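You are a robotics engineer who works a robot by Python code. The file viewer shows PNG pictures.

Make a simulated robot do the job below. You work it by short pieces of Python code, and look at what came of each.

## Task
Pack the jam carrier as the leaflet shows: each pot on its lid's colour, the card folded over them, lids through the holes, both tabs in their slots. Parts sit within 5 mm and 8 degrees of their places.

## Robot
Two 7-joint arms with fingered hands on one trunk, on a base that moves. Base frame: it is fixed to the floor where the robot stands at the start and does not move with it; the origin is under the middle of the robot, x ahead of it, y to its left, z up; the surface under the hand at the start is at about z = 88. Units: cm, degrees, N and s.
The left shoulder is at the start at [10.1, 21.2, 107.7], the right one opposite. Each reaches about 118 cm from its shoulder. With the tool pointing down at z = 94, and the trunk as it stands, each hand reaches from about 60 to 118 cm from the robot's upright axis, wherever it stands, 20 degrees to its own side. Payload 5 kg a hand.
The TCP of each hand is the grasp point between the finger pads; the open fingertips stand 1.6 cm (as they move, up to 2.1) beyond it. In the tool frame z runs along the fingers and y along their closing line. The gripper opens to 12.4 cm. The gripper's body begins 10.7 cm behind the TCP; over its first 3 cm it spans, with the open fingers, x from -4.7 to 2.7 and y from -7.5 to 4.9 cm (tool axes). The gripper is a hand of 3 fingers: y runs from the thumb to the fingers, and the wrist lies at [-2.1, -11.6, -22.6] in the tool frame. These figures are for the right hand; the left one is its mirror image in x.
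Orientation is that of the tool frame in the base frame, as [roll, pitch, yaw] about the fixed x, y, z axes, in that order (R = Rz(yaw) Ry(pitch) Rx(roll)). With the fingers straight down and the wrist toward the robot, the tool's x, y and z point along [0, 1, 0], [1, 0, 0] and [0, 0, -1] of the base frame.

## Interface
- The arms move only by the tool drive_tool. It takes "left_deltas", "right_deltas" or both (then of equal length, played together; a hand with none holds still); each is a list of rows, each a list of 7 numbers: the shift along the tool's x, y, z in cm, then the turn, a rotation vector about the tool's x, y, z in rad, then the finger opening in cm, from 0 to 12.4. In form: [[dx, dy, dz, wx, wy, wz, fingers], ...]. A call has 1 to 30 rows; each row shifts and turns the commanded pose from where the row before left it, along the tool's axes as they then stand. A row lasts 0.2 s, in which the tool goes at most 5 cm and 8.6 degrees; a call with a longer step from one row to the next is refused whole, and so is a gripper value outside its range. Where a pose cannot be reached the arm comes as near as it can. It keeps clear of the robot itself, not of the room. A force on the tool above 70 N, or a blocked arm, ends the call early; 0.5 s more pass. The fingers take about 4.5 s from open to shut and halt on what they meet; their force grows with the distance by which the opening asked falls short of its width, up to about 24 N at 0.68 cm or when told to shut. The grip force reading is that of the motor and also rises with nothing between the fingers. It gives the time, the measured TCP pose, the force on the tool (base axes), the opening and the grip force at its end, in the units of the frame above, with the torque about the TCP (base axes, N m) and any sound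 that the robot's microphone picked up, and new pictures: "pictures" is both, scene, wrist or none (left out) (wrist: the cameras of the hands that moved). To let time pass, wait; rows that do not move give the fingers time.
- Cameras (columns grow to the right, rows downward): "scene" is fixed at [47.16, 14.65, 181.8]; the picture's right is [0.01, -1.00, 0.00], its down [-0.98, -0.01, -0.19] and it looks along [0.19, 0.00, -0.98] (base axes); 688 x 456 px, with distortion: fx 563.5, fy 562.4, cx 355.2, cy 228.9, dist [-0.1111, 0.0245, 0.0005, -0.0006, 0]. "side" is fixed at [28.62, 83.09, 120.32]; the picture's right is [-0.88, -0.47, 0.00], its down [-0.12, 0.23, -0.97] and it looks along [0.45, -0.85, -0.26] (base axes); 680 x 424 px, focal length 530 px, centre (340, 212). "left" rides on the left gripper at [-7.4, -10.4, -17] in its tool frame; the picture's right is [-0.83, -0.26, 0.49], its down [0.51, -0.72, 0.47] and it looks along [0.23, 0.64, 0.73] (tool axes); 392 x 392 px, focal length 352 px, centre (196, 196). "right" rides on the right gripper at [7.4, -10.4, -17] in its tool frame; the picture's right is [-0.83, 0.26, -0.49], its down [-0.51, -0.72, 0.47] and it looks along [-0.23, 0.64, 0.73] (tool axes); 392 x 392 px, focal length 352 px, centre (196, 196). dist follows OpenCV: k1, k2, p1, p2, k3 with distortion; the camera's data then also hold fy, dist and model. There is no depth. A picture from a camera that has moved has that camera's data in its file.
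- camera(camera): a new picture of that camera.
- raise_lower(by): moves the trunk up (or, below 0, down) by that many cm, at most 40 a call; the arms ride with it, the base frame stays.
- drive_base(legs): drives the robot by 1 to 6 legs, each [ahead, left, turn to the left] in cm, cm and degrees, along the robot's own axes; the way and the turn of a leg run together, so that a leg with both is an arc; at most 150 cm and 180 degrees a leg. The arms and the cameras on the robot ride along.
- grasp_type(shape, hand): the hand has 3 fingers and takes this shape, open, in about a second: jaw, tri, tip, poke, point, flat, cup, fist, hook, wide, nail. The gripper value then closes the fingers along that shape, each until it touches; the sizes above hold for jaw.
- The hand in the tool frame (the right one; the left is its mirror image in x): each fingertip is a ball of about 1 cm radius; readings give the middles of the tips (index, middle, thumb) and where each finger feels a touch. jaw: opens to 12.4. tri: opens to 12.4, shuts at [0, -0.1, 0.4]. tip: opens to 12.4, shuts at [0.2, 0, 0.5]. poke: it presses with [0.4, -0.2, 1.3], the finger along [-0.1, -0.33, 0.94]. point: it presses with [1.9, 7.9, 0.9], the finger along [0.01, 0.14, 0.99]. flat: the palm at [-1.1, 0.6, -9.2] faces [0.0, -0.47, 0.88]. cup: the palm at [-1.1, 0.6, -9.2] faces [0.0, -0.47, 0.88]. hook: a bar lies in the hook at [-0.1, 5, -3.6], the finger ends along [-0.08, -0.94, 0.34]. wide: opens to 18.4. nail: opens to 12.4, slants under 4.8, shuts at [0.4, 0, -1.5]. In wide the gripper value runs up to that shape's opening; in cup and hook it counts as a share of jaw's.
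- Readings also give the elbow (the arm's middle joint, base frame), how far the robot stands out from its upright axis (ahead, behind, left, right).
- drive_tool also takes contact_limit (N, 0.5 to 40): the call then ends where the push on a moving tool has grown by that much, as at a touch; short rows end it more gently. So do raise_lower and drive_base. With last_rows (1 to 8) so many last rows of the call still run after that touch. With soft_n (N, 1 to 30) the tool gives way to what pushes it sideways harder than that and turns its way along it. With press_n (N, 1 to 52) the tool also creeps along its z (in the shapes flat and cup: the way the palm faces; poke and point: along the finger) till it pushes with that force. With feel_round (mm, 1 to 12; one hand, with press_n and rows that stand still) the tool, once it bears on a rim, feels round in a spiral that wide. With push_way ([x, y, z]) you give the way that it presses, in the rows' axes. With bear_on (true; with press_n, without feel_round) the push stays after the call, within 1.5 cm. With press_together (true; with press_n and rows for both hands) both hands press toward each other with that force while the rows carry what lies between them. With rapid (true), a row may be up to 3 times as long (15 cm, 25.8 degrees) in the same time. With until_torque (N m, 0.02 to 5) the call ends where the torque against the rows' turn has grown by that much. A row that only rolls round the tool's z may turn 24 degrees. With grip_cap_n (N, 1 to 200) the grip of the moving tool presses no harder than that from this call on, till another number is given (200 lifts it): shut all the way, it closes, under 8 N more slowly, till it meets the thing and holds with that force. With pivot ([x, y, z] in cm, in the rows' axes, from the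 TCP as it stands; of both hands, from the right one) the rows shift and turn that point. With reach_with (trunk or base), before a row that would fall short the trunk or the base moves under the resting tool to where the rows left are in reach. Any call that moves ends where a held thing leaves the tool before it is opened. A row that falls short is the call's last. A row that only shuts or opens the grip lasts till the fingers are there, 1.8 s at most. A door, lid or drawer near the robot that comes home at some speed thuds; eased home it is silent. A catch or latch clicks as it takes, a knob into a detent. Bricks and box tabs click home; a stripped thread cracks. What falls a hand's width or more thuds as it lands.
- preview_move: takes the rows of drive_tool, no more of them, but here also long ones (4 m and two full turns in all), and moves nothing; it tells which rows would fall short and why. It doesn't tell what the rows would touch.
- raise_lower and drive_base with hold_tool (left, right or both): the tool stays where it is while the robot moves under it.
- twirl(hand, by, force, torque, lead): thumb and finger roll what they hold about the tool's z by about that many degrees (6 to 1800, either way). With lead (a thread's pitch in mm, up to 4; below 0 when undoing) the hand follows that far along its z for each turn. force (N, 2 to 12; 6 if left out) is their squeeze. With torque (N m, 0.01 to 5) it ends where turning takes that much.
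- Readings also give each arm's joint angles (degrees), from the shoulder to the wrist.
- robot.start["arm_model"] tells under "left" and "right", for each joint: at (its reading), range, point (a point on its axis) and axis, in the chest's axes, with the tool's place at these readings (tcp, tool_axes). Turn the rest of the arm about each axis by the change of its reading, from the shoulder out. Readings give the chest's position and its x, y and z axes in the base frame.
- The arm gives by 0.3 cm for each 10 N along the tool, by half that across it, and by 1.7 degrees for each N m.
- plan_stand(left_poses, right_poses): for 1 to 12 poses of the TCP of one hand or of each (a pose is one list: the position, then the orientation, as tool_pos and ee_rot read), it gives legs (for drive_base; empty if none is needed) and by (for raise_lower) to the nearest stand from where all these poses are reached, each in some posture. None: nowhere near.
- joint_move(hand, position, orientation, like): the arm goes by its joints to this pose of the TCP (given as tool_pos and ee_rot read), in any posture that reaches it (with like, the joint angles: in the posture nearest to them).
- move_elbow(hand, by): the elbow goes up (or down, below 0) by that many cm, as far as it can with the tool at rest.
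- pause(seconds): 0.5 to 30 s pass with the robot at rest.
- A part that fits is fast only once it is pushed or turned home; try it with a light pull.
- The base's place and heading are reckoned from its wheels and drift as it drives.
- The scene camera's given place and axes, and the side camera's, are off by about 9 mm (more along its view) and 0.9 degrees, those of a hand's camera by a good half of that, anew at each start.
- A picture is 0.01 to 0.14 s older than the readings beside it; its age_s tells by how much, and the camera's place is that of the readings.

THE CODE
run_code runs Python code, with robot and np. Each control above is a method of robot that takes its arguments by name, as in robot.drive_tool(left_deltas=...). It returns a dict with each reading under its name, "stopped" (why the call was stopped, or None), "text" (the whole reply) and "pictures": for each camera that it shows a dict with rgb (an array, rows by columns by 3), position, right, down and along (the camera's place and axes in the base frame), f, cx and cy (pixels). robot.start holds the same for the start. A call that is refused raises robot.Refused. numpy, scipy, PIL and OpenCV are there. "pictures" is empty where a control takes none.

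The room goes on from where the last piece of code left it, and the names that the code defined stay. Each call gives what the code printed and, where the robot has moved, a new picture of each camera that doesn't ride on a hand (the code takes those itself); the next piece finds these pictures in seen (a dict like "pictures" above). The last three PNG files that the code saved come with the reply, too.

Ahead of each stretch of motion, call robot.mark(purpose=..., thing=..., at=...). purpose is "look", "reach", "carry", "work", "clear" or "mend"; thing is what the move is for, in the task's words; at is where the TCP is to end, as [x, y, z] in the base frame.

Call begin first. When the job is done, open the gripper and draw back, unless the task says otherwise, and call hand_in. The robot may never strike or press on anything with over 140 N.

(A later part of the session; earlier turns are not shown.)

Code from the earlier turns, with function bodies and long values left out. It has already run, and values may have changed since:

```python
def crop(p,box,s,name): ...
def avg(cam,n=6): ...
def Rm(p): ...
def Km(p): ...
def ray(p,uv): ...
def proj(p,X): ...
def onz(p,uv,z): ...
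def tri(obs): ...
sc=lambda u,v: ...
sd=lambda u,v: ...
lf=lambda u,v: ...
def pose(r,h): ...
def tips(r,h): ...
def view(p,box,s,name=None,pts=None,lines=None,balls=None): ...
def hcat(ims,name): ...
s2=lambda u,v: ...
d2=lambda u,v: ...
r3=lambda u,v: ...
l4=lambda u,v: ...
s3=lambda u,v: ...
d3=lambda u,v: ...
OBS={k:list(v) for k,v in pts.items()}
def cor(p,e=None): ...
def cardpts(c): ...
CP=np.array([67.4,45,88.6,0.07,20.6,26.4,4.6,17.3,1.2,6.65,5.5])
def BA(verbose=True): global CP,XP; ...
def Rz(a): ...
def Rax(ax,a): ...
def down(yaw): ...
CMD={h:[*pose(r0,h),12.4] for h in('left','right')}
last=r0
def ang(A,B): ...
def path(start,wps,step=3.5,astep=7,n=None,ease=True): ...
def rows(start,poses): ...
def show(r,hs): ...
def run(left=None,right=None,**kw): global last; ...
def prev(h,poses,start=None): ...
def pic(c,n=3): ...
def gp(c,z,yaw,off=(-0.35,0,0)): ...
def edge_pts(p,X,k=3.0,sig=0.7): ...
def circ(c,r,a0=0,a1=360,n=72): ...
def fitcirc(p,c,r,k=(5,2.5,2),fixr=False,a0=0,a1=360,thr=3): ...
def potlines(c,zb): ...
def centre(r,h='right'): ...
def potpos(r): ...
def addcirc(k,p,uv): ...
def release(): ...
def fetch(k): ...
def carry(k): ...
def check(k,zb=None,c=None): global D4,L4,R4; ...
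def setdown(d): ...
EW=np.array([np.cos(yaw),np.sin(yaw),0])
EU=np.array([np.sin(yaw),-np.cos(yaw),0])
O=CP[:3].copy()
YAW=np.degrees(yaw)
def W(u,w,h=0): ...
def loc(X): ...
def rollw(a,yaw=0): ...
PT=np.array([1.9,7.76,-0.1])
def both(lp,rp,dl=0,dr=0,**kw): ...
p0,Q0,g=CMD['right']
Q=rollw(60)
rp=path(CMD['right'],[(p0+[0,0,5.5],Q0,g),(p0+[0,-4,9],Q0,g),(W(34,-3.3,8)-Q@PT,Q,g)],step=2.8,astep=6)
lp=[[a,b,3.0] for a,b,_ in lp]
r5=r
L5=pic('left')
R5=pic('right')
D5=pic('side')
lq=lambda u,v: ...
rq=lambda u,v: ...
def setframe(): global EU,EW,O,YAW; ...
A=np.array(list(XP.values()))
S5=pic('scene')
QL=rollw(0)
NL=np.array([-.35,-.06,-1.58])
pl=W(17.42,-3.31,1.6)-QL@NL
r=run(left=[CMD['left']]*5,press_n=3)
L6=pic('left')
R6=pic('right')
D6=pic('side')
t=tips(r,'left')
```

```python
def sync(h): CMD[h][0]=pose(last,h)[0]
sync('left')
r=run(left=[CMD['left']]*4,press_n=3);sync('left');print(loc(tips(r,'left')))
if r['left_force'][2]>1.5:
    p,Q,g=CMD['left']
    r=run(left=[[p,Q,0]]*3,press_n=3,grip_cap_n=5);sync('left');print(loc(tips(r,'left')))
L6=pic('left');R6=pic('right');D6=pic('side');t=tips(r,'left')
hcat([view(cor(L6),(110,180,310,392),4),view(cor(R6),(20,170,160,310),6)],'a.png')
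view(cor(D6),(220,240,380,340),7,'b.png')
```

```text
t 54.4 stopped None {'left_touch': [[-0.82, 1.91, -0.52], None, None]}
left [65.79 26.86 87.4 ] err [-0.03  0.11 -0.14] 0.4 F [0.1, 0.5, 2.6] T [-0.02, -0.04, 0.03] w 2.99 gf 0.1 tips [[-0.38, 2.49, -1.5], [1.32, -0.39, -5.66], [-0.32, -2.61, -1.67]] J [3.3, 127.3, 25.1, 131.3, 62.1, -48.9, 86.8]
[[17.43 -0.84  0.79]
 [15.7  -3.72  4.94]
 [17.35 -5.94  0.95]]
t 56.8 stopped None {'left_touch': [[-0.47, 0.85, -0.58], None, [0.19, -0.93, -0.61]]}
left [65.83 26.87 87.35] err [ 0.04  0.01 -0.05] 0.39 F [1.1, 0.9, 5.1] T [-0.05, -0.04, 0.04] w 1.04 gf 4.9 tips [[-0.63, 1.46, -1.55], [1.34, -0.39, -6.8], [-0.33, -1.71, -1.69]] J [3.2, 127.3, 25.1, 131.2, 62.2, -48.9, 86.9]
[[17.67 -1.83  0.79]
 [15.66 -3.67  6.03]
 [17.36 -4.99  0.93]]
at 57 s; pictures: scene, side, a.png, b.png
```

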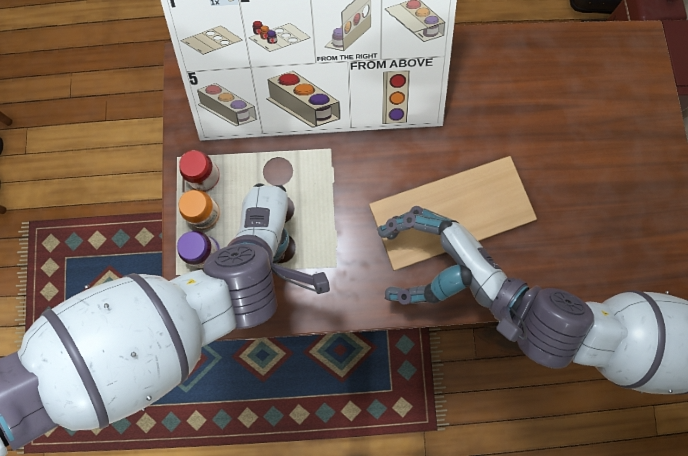

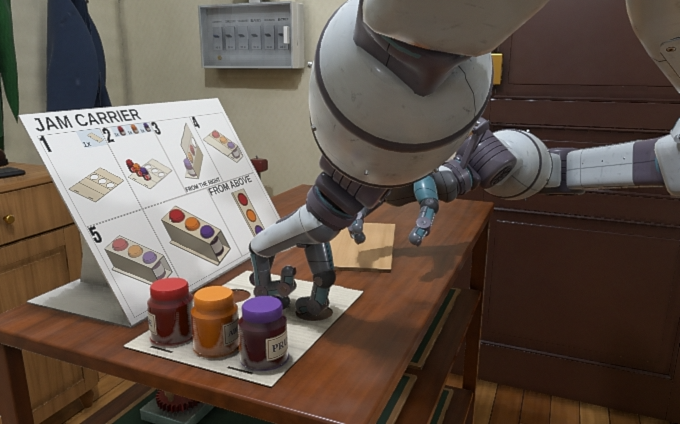

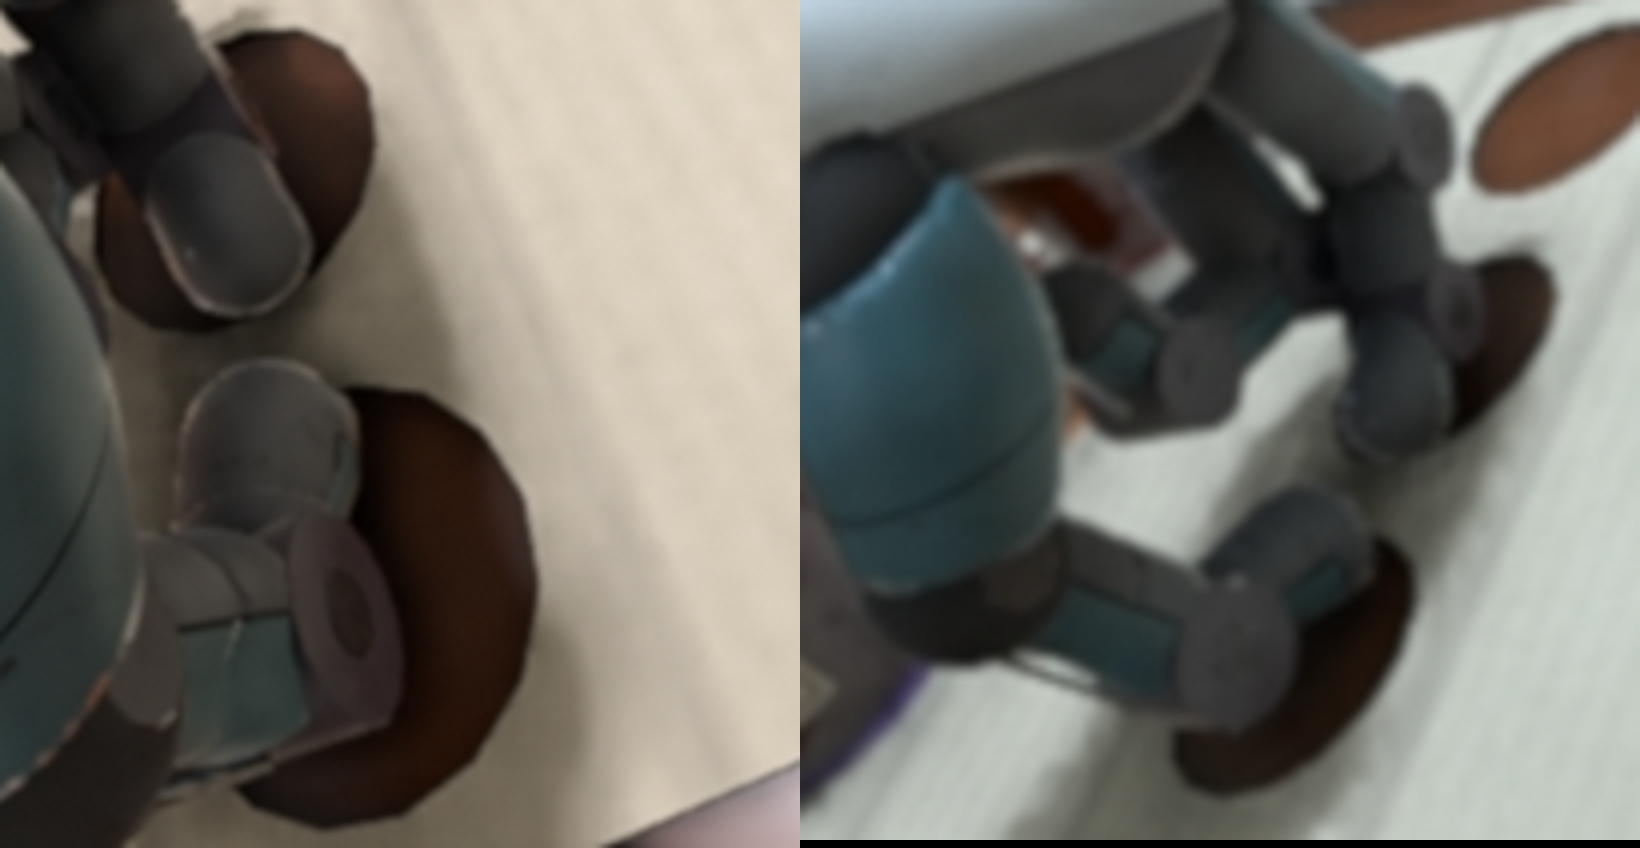

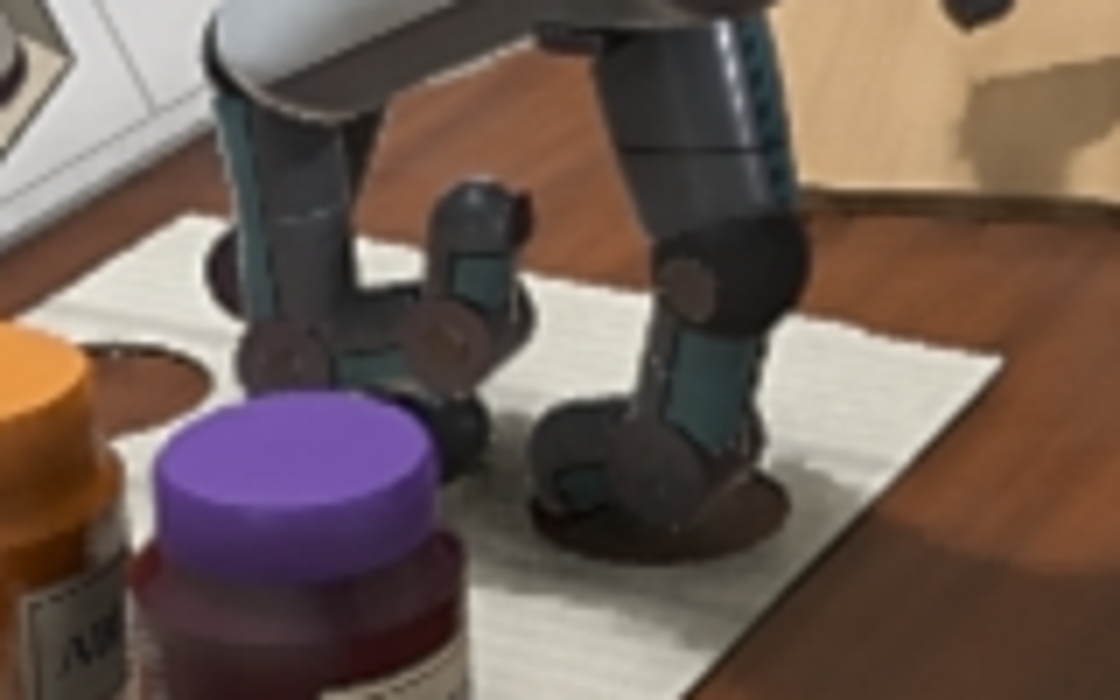

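```python
C1=W(8.06,0,-.05)
PL0,QL0=CMD['left'][0].copy(),CMD['left'][1].copy()
def arcL(a,g=0):
    M=Rax(EW,-a);return [C1+M@(PL0-C1),M@QL0,g]
print(loc(arcL(30)[0]))
robot.mark(purpose='work',thing='card',at=list(map(float,arcL(35)[0])))
r=run(left=[arcL(a) for a in(1.5,4,7,10,13,15)])
L6=pic('left');R6=pic('right');D6=pic('side')
def cardlines(a1,a2,a3):
    P=[np.array([0,0.]),np.array([8.06,-.05])];a=0
    for l,b in((5.98,a1),(6.86,a2),(5.72,a3)):
        a+=np.radians(b);P.append(P[-1]+l*np.array([np.cos(a),np.sin(a)]))
    return [np.array([W(u,w,h) for u,h in P]) for w in(-10.27,10.27)]+[np.array([W(u,-10.27,h),W(u,10.27,h)]) for u,h in P]
hcat([view(cor(R6),(0,80,280,360),3,lines=cardlines(15,0,0)),view(cor(D6),(110,200,380,400),4,lines=cardlines(15,0,0))],'a.png')
```

```text
[16.2  -3.28  3.82]
t 58.3 stopped None {'left_touch': [[-0.01, 0.6, -0.65], None, [0.12, -1.03, -0.66]]}
left [65.73 27.01 89.69] err [-0.09  0.02 -0.01] 0.27 F [0.3, -1.0, -0.9] T [0.0, 0.0, 0.04] w 0.95 gf 5.8 tips [[-0.55, 1.28, -1.33], [1.34, -0.39, -6.8], [-0.33, -1.71, -1.69]] J [7.8, 116.8, 23.2, 130.1, 68.8, -40.2, 80.2]
at 58 s; pictures: scene, side, a.png
```

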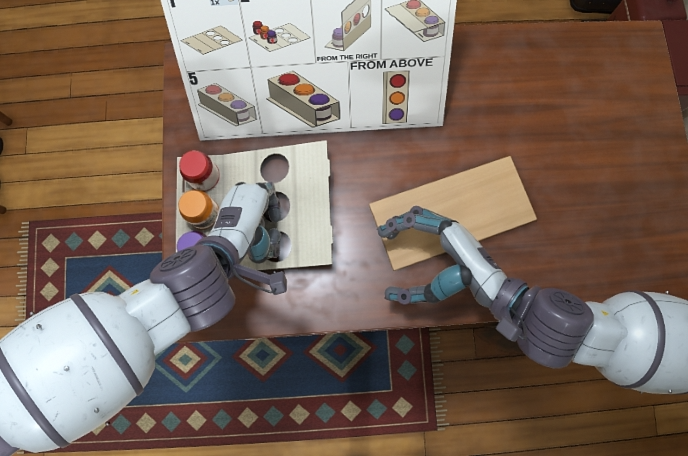

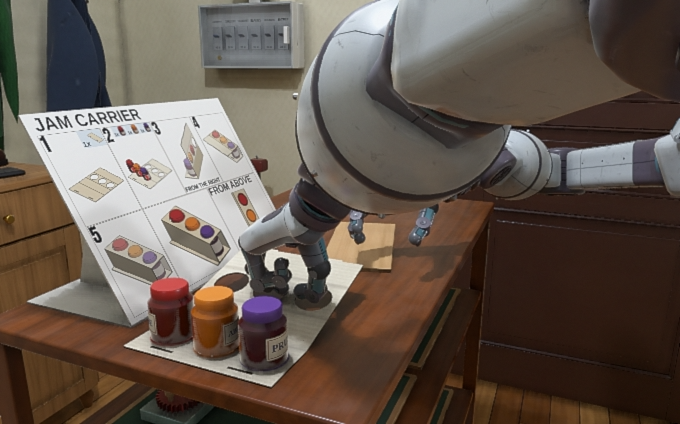

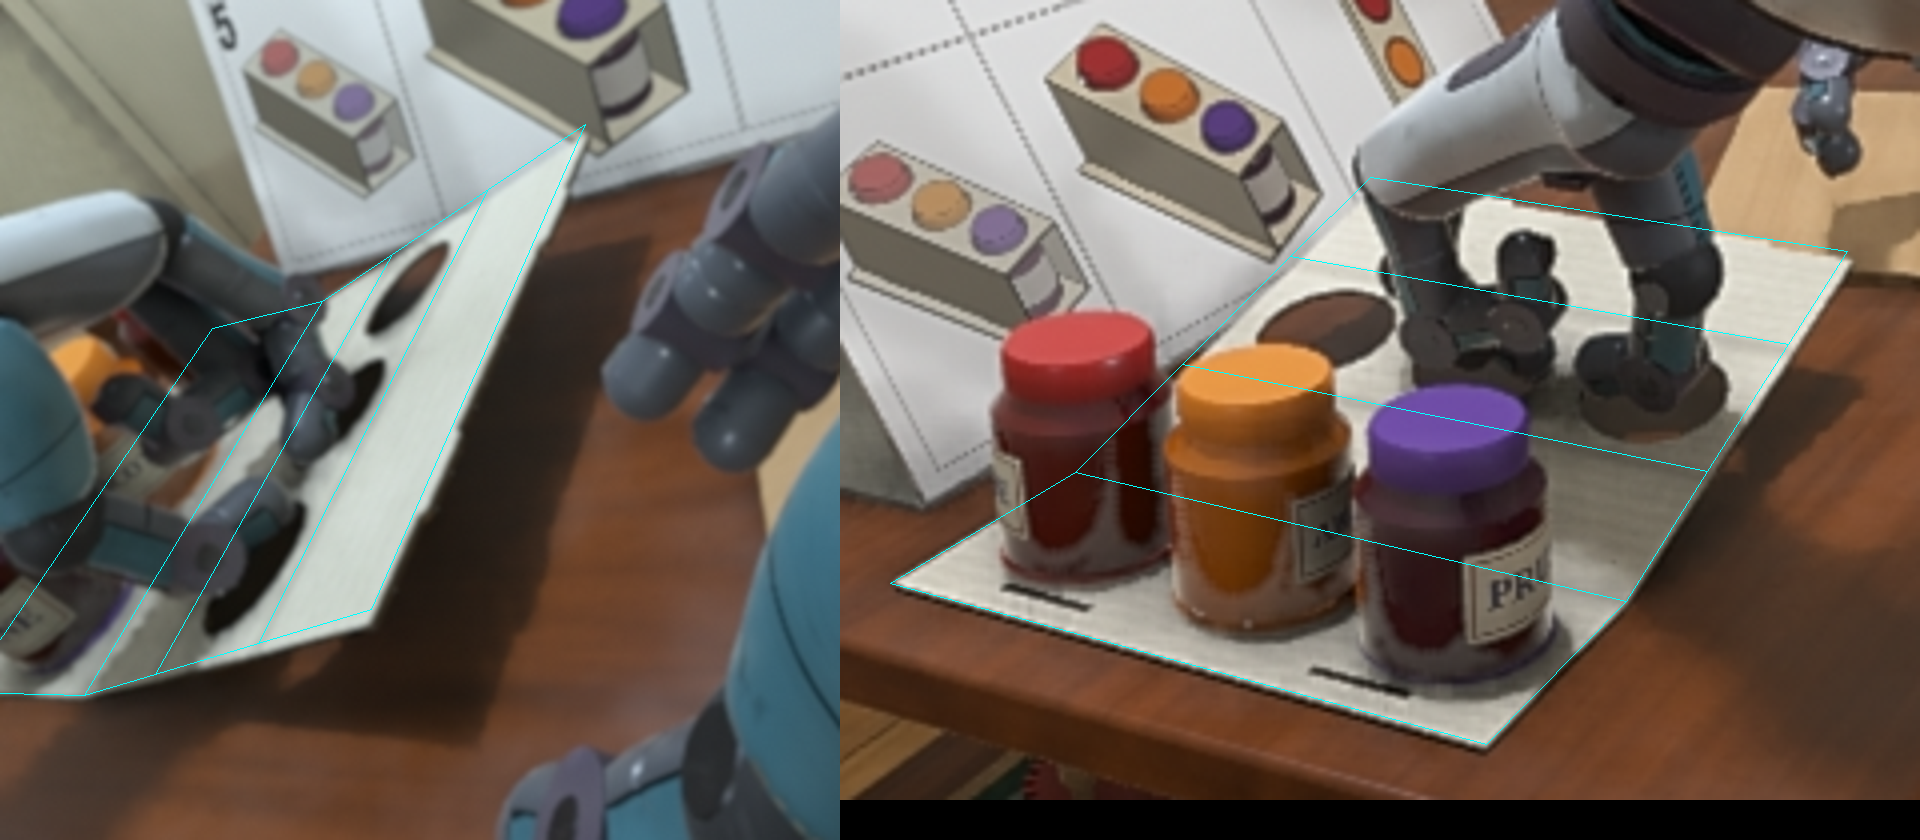

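```python
r=run(left=[arcL(a) for a in(17,21,26,31,35,38)]);print(r['left_elbow'])
robot.mark(purpose='reach',thing='card',at=list(map(float,W(18.5,-3.3,6)-rollw(60)@PT)))
r=robot.grasp_type(shape='point',hand='right');last=r;show(r,['left','right'])
R6=pic('right');D6=pic('side');S6=pic('scene');t=tips(r,'right');print(loc(t))
hcat([view(cor(R6),(0,0,392,392),2.2,lines=cardlines(38,0,0),balls=t),view(cor(D6),(110,180,400,400),3.6,lines=cardlines(38,0,0),balls=t)],'a.png')
view(cor(S6),(160,110,560,340),3.5,'b.png',lines=cardlines(38,0,0),balls=t)
```

```text
t 59.9 stopped None {'left_touch': [[-0.09, 0.54, -0.71], None, [0.14, -1.04, -0.6]]}
left [65.67 28.22 92.99] err [-0.04 -0.11 -0.04] 0.26 F [-0.6, -1.3, -0.1] T [-0.03, 0.0, 0.02] w 0.92 gf 5.0 tips [[-0.58, 1.28, -1.5], [1.34, -0.39, -6.8], [-0.26, -1.76, -1.69]] J [13.9, 99.9, 20.0, 126.6, 87.4, -31.3, 62.7]
[16.73, 68.25, 115.12]
t 61.5 stopped None {'left_touch': [[0.03, 0.48, -0.64], None, [0.18, -1.12, -0.55]]}
left [65.67 28.19 92.96] err [-0.04 -0.14 -0.07] 0.24 F [-1.3, -1.5, -0.2] T [0.0, -0.02, 0.02] w 0.92 gf 5.0 tips [[-0.58, 1.28, -1.5], [1.34, -0.39, -6.8], [-0.26, -1.76, -1.69]] J [13.9, 99.9, 20.0, 126.6, 87.3, -31.4, 62.8]
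right [59.55  8.28 95.24] err [-0.07 -0.1   0.09] 0.23 F [-0.9, -0.2, 0.0] T [0.01, -0.02, 0.04] w 0.01 gf 0.0 tips [[1.86, 7.95, -0.1], [-1.4, -1.03, -6.43], [2.39, 3.84, -3.17]] J [103.6, 50.1, -69.5, 136.8, 43.0, -45.9, 112.6]
[[ 34.18  -3.16   8.77]
 [ 41.3  -12.14   9.15]
 [ 36.57  -7.26  10.78]]
at 62 s; pictures: scene, side, a.png, b.png
```

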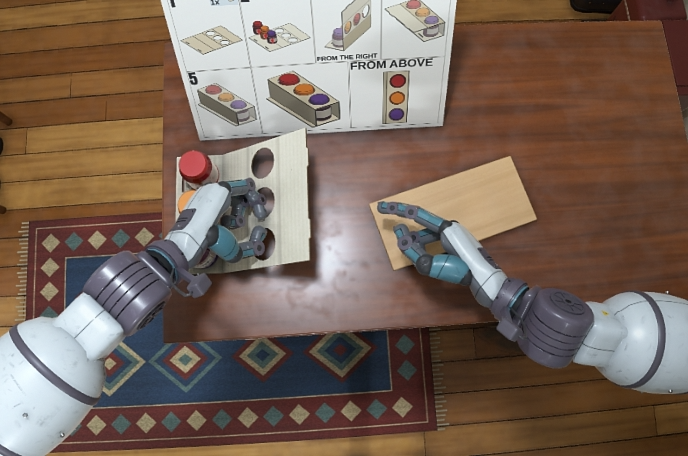

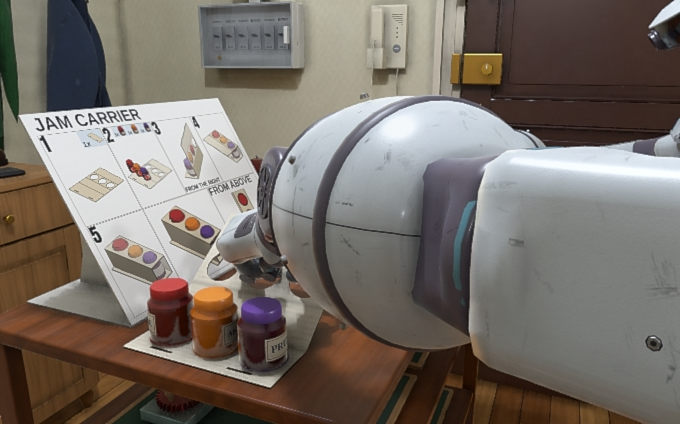

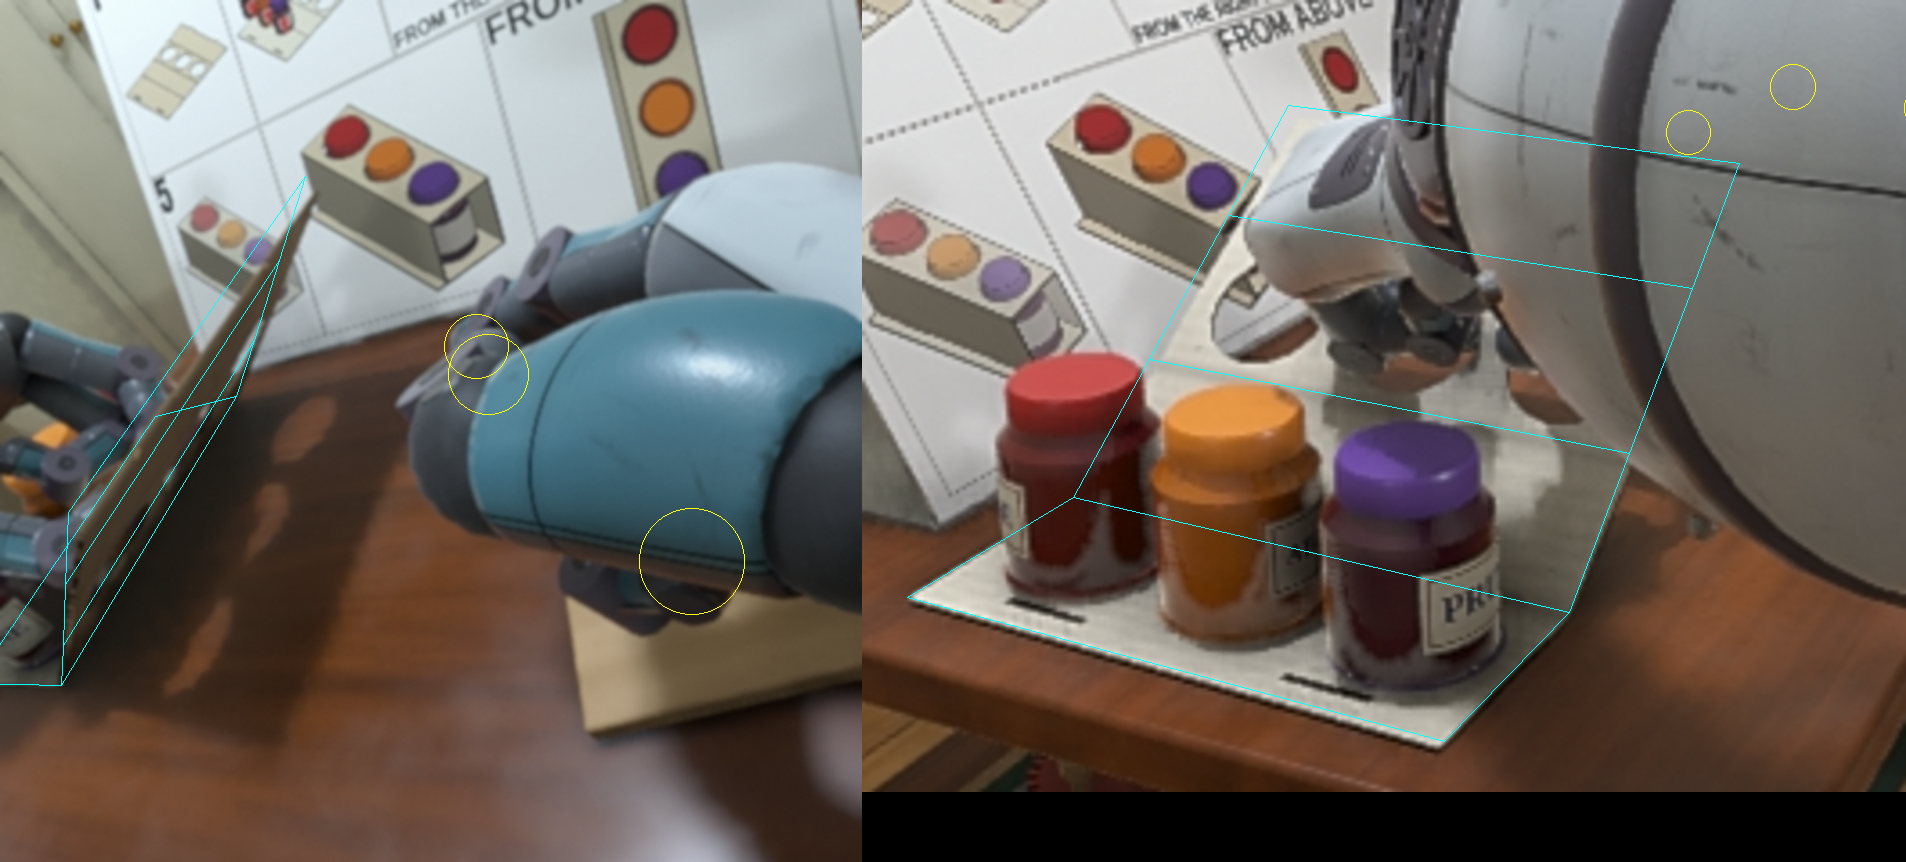

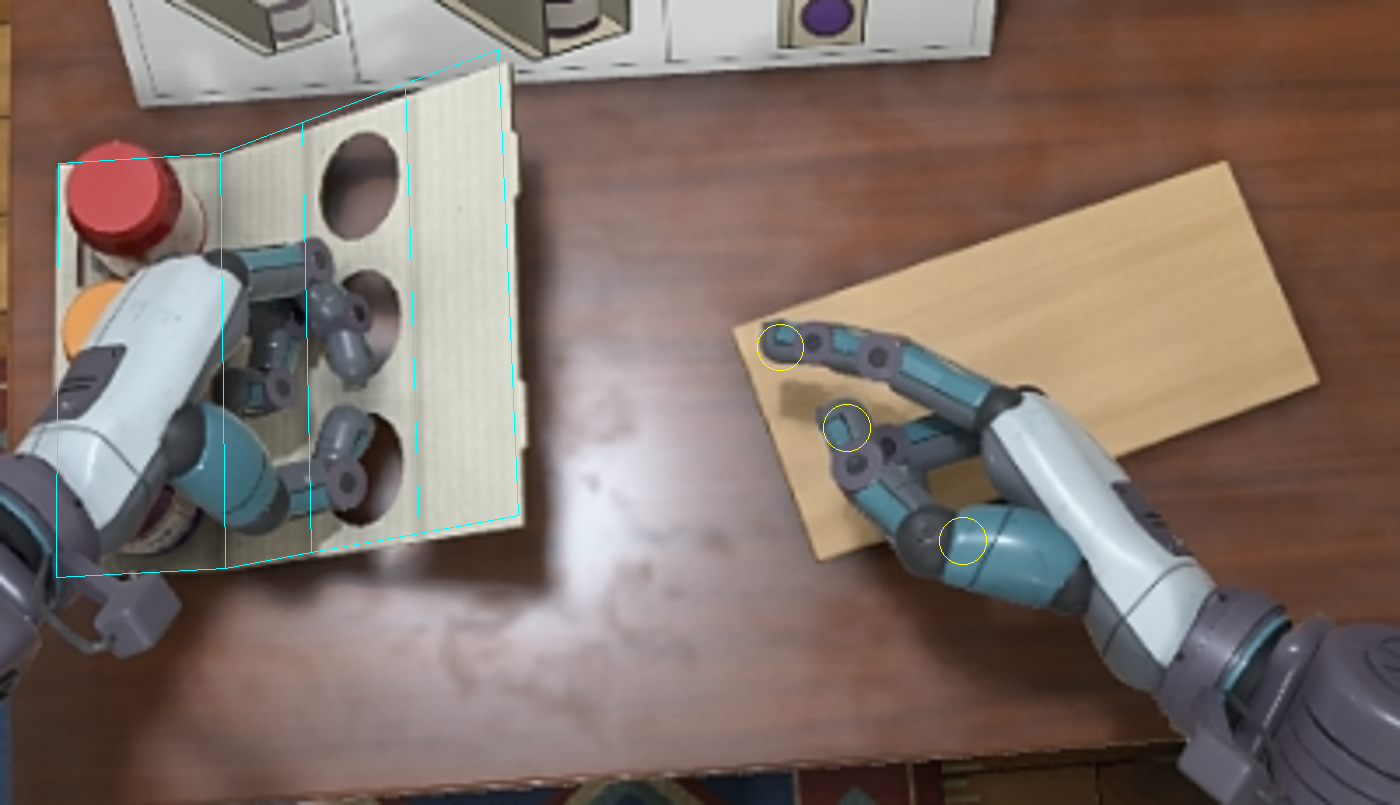

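```python
q=robot.camera(camera='left');print(q.keys())
r=robot.pause(seconds=1.0);print({k:r[k] for k in r if 'force' in k or 'torque' in k})
```

```text
dict_keys(['stopped', 'text', 'taken', 'pictures'])
{'left_force': [-1.5, -2.1, 0.9], 'left_mean force': [-0.86, -1.26, -0.1], 'left_torque': [0.0, -0.01, 0.03], 'left_grasp_force': 4.4, 'right_force': [0.0, 1.1, -0.2], 'right_mean force': [0.14, -0.15, 0.19], 'right_torque': [0.0, 0.0, 0.0], 'right_grasp_force': 0.1}
at 63 s; pictures: scene, side
```

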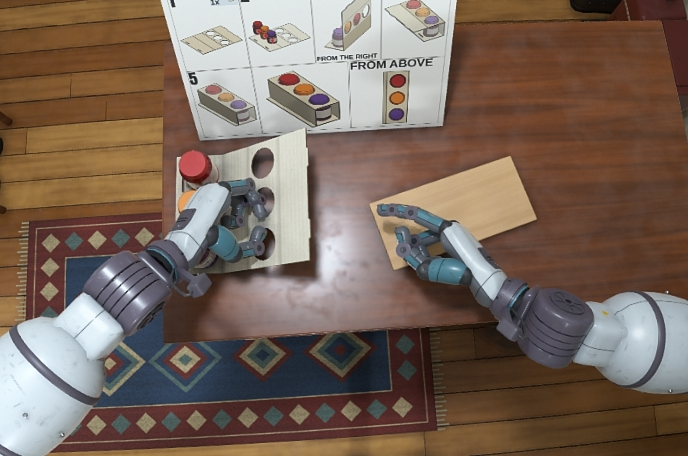

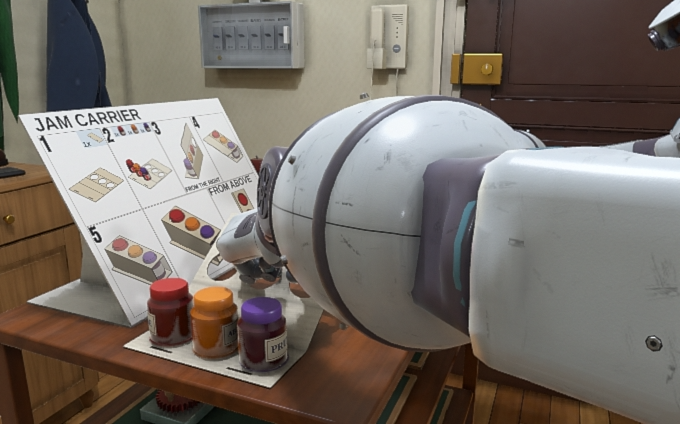

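```python
PT=np.array([1.86,7.95,-0.1])
def dirv(a): a=np.radians(a);return np.array([np.cos(a),np.sin(a)])
def tip2(a1,a2,s,off=1.15):
    """ball centre outside the top panel, s from crease 2"""
    return np.array([8.06,-.08])+5.98*dirv(a1)+s*dirv(a1+a2)+off*dirv(a1+a2-90)
def RP(uh,roll,w=-3.4):
    Q=rollw(roll);return [W(uh[0],w,uh[1])-Q@PT,Q,12.4]
CMD['right'][2]=12.4
tg=RP(tip2(31,0,6.4),60);print(tip2(31,0,6.4))
robot.mark(purpose='reach',thing='card',at=list(map(float,tg[0])))
r=run(right=path(CMD['right'],[RP((25,6.2),60),tg],step=2),contact_limit=None) if False else run(right=path(CMD['right'],[RP((25,6.2),60),tg],step=2))
print(r['right_elbow'],loc(tips(r,'right')))
p,Q,g=CMD['left']
robot.mark(purpose='clear',thing='card',at=list(map(float,p-5*Q[:,2])))
r=run(left=[[p,Q,2.6]]);show(r,['right'])
R6=pic('right');S6=pic('scene');t=tips(r,'right')
hcat([view(cor(R6),(0,0,392,392),2.2,lines=cardlines(32,0,0),balls=t),view(cor(S6),(160,110,400,300),4.4,lines=cardlines(32,0,0),balls=t)],'a.png')
```

```text
[19.26  5.31]
t 65.6 stopped stopped in row 9 (right hand): the arm was blocked; the commanded pose is now the measured one {}
right [57.99 22.04 91.79] err [0. 0. 0.] 0.0 F [0.3, 0.0, 0.5] T [0.04, 0.0, -0.04] w 11.92 gf 0.0 tips [[1.8, 7.73, 0.02], [-1.44, -0.94, -7.02], [2.27, 3.71, -3.23]] J [100.6, 30.2, -73.7, 131.2, 27.8, -57.0, 120.6]
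[49.16, -42.45, 89.21] [[ 20.29  -3.77   5.22]
 [ 27.99 -12.46   5.95]
 [ 22.86  -7.8    7.26]]
t 67.4 stopped None {}
left [65.66 28.15 92.85] err [-0.05 -0.18 -0.18] 0.53 F [0.0, -0.2, -0.6] T [0.02, -0.03, 0.0] w 2.45 gf 0.1 tips [[-0.39, 2.29, -1.44], [1.35, -0.33, -5.69], [-0.35, -2.4, -1.66]] J [13.2, 100.7, 20.1, 126.3, 87.4, -30.4, 62.9]
t 67.4 stopped None {}
right [57.95 22.01 91.7 ] err [-0.04 -0.03 -0.09] 0.0 F [-0.4, 0.8, -0.2] T [0.02, 0.02, -0.01] w 11.92 gf 0.0 tips [[1.8, 7.73, 0.02], [-1.44, -0.94, -7.02], [2.24, 3.75, -3.28]] J [100.6, 30.2, -73.8, 131.3, 27.7, -57.0, 120.5]
at 67 s; hardest press of base, trunk or arm so far: 50 N; pictures: scene, side, a.png
```

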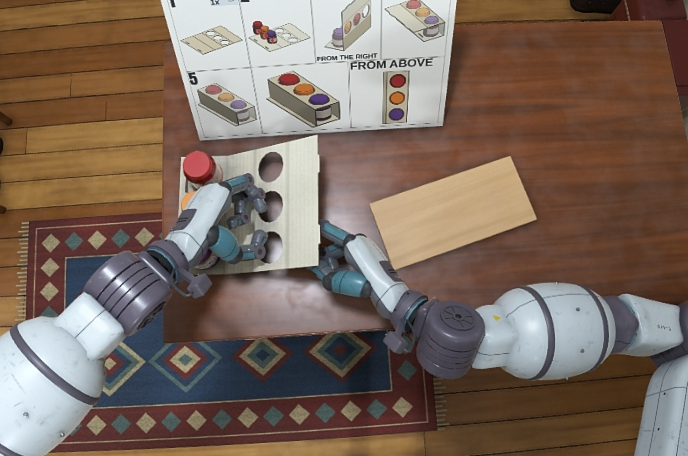

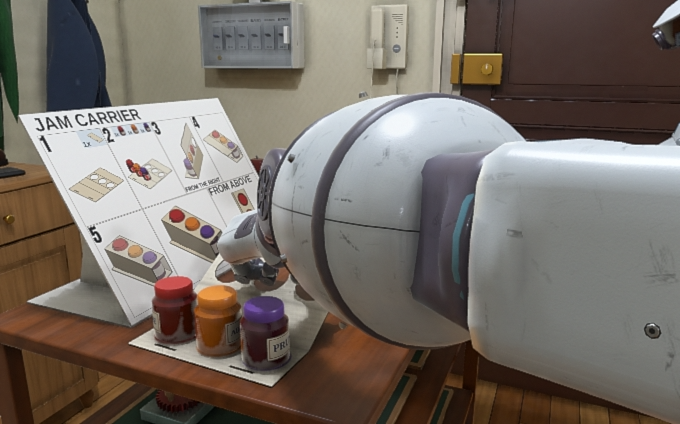

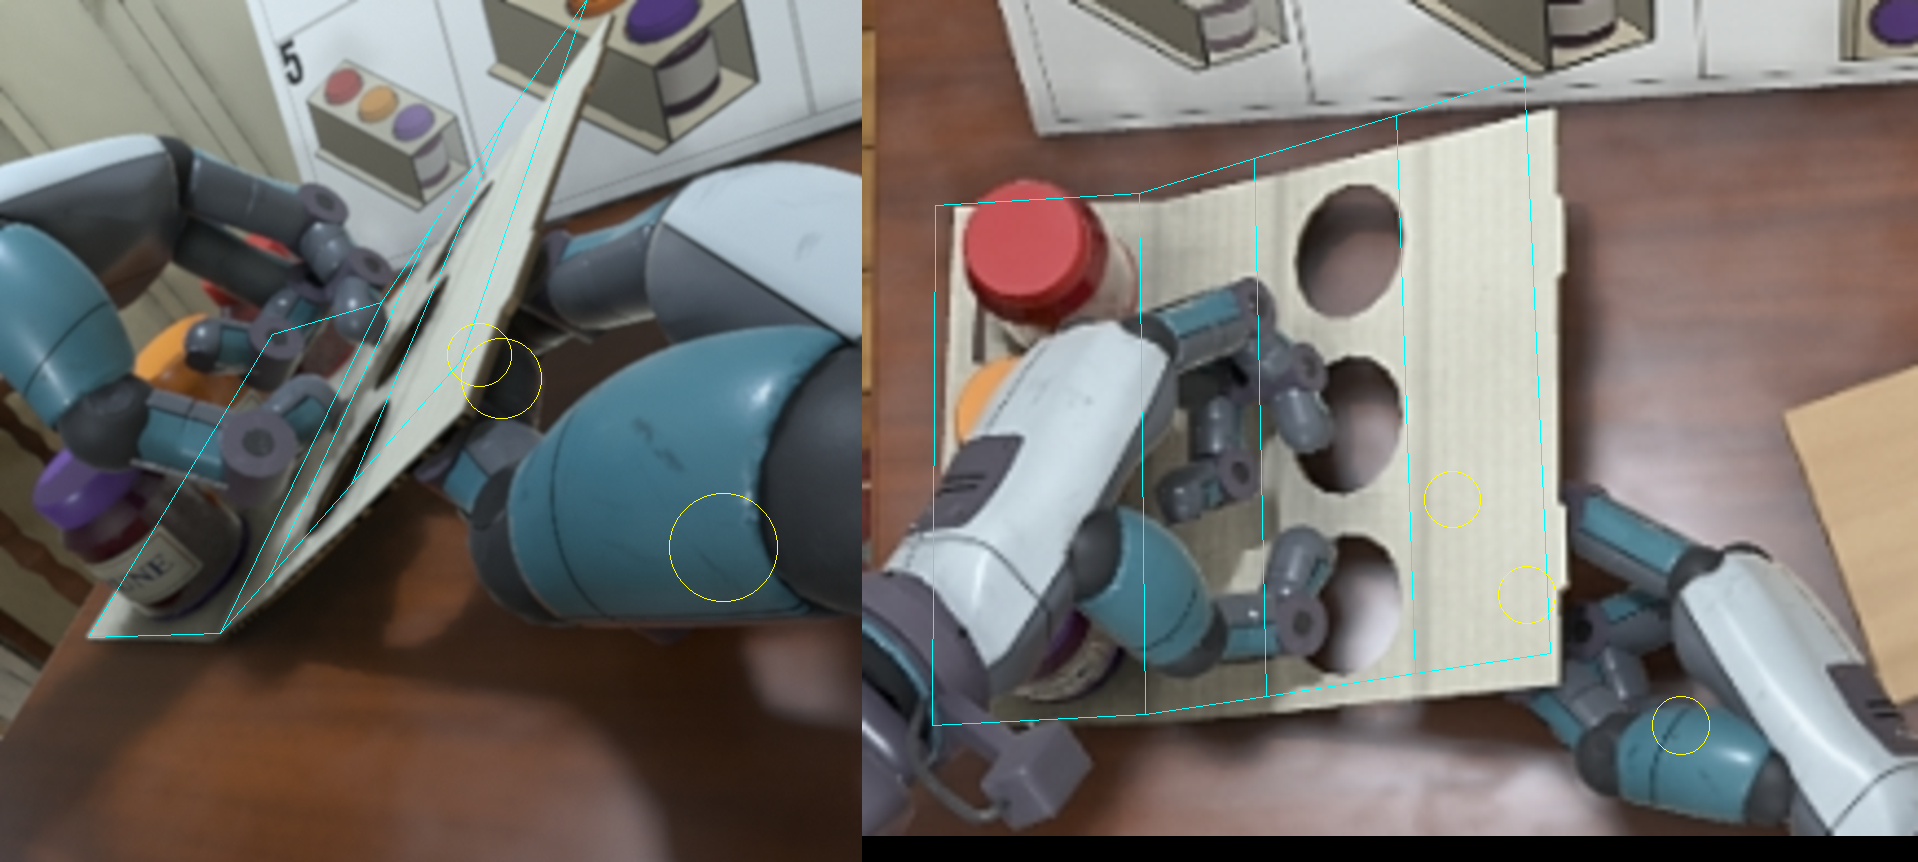

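```python
robot.mark(purpose='mend',thing='card',at=list(map(float,CMD['right'][0])))
r=robot.move_elbow(hand='right',by=20);last=r;print(r['text'])
R7=pic('right');S7=pic('scene');D7=pic('side');L7=pic('left')
A=np.array(list(XP.values()));t=np.r_[tips(r,'left'),tips(r,'right')]
view(cor(S7),(150,90,560,350),3.5,'b.png',pts=A,balls=t)
hcat([view(cor(R7),(0,0,392,392),2.2,pts=A,balls=t),view(cor(L7),(0,0,392,392),2.2,pts=A,balls=t)],'a.png')
```

```text
clock: 68.3
left_tool_pos: [65.67, 28.13, 92.87]
left_ee_rot: [179.4, 38.1, 94.3]
left_force: [-0.5, -0.7, -0.5]
left_torque: [0.02, -0.02, -0.01]
left_width: 2.45
left_grasp_force: 0.1
left_shape: nail
left_fingertips: [[-0.39, 2.29, -1.44], [1.35, -0.33, -5.69], [-0.35, -2.4, -1.66]]
left_joint angles: [13.3, 100.6, 20.1, 126.3, 87.3, -30.5, 62.9]
left_elbow: [17.8, 67.88, 115.66]
right_tool_pos: [58.21, 21.92, 91.54]
right_ee_rot: [179.9, -59.8, 94.8]
right_force: [-0.6, 0.1, -0.4]
right_torque: [0.05, -0.03, -0.02]
right_width: 11.92
right_grasp_force: 0.1
right_shape: point
right_fingertips: [[1.8, 7.73, 0.02], [-1.44, -0.94, -7.02], [2.35, 3.7, -3.34]]
right_joint angles: [101.3, 30.5, -74.5, 131.3, 27.3, -56.6, 121.3]
right_elbow: [49.07, -42.94, 89.98]
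right hand out of reach, approached as far as the arm can: row 1
the right forearm leant on something, up to 61 N
trunk travel left (down, up): [-26.4, 29.9]
robot x, y, heading: [-0.38, -0.17, -0.1]
stands out: [73.1, 30.1, 77.0, 50.6]
chest position: [8.1, 0.21, 108.89]
chest axes: [[0.8041, -0.0029, -0.5945], [0.0024, 1.0, -0.0016], [0.5945, -0.0002, 0.8041]]
hardest press of base, trunk or arm so far: 50 N
stops so far: 2
stopped (right hand): the arm was blocked (hand on something outside); the commanded pose is now the measured one
at 68 s; hardest press of base, trunk or arm so far: 50 N; pictures: scene, side, b.png, a.png
```

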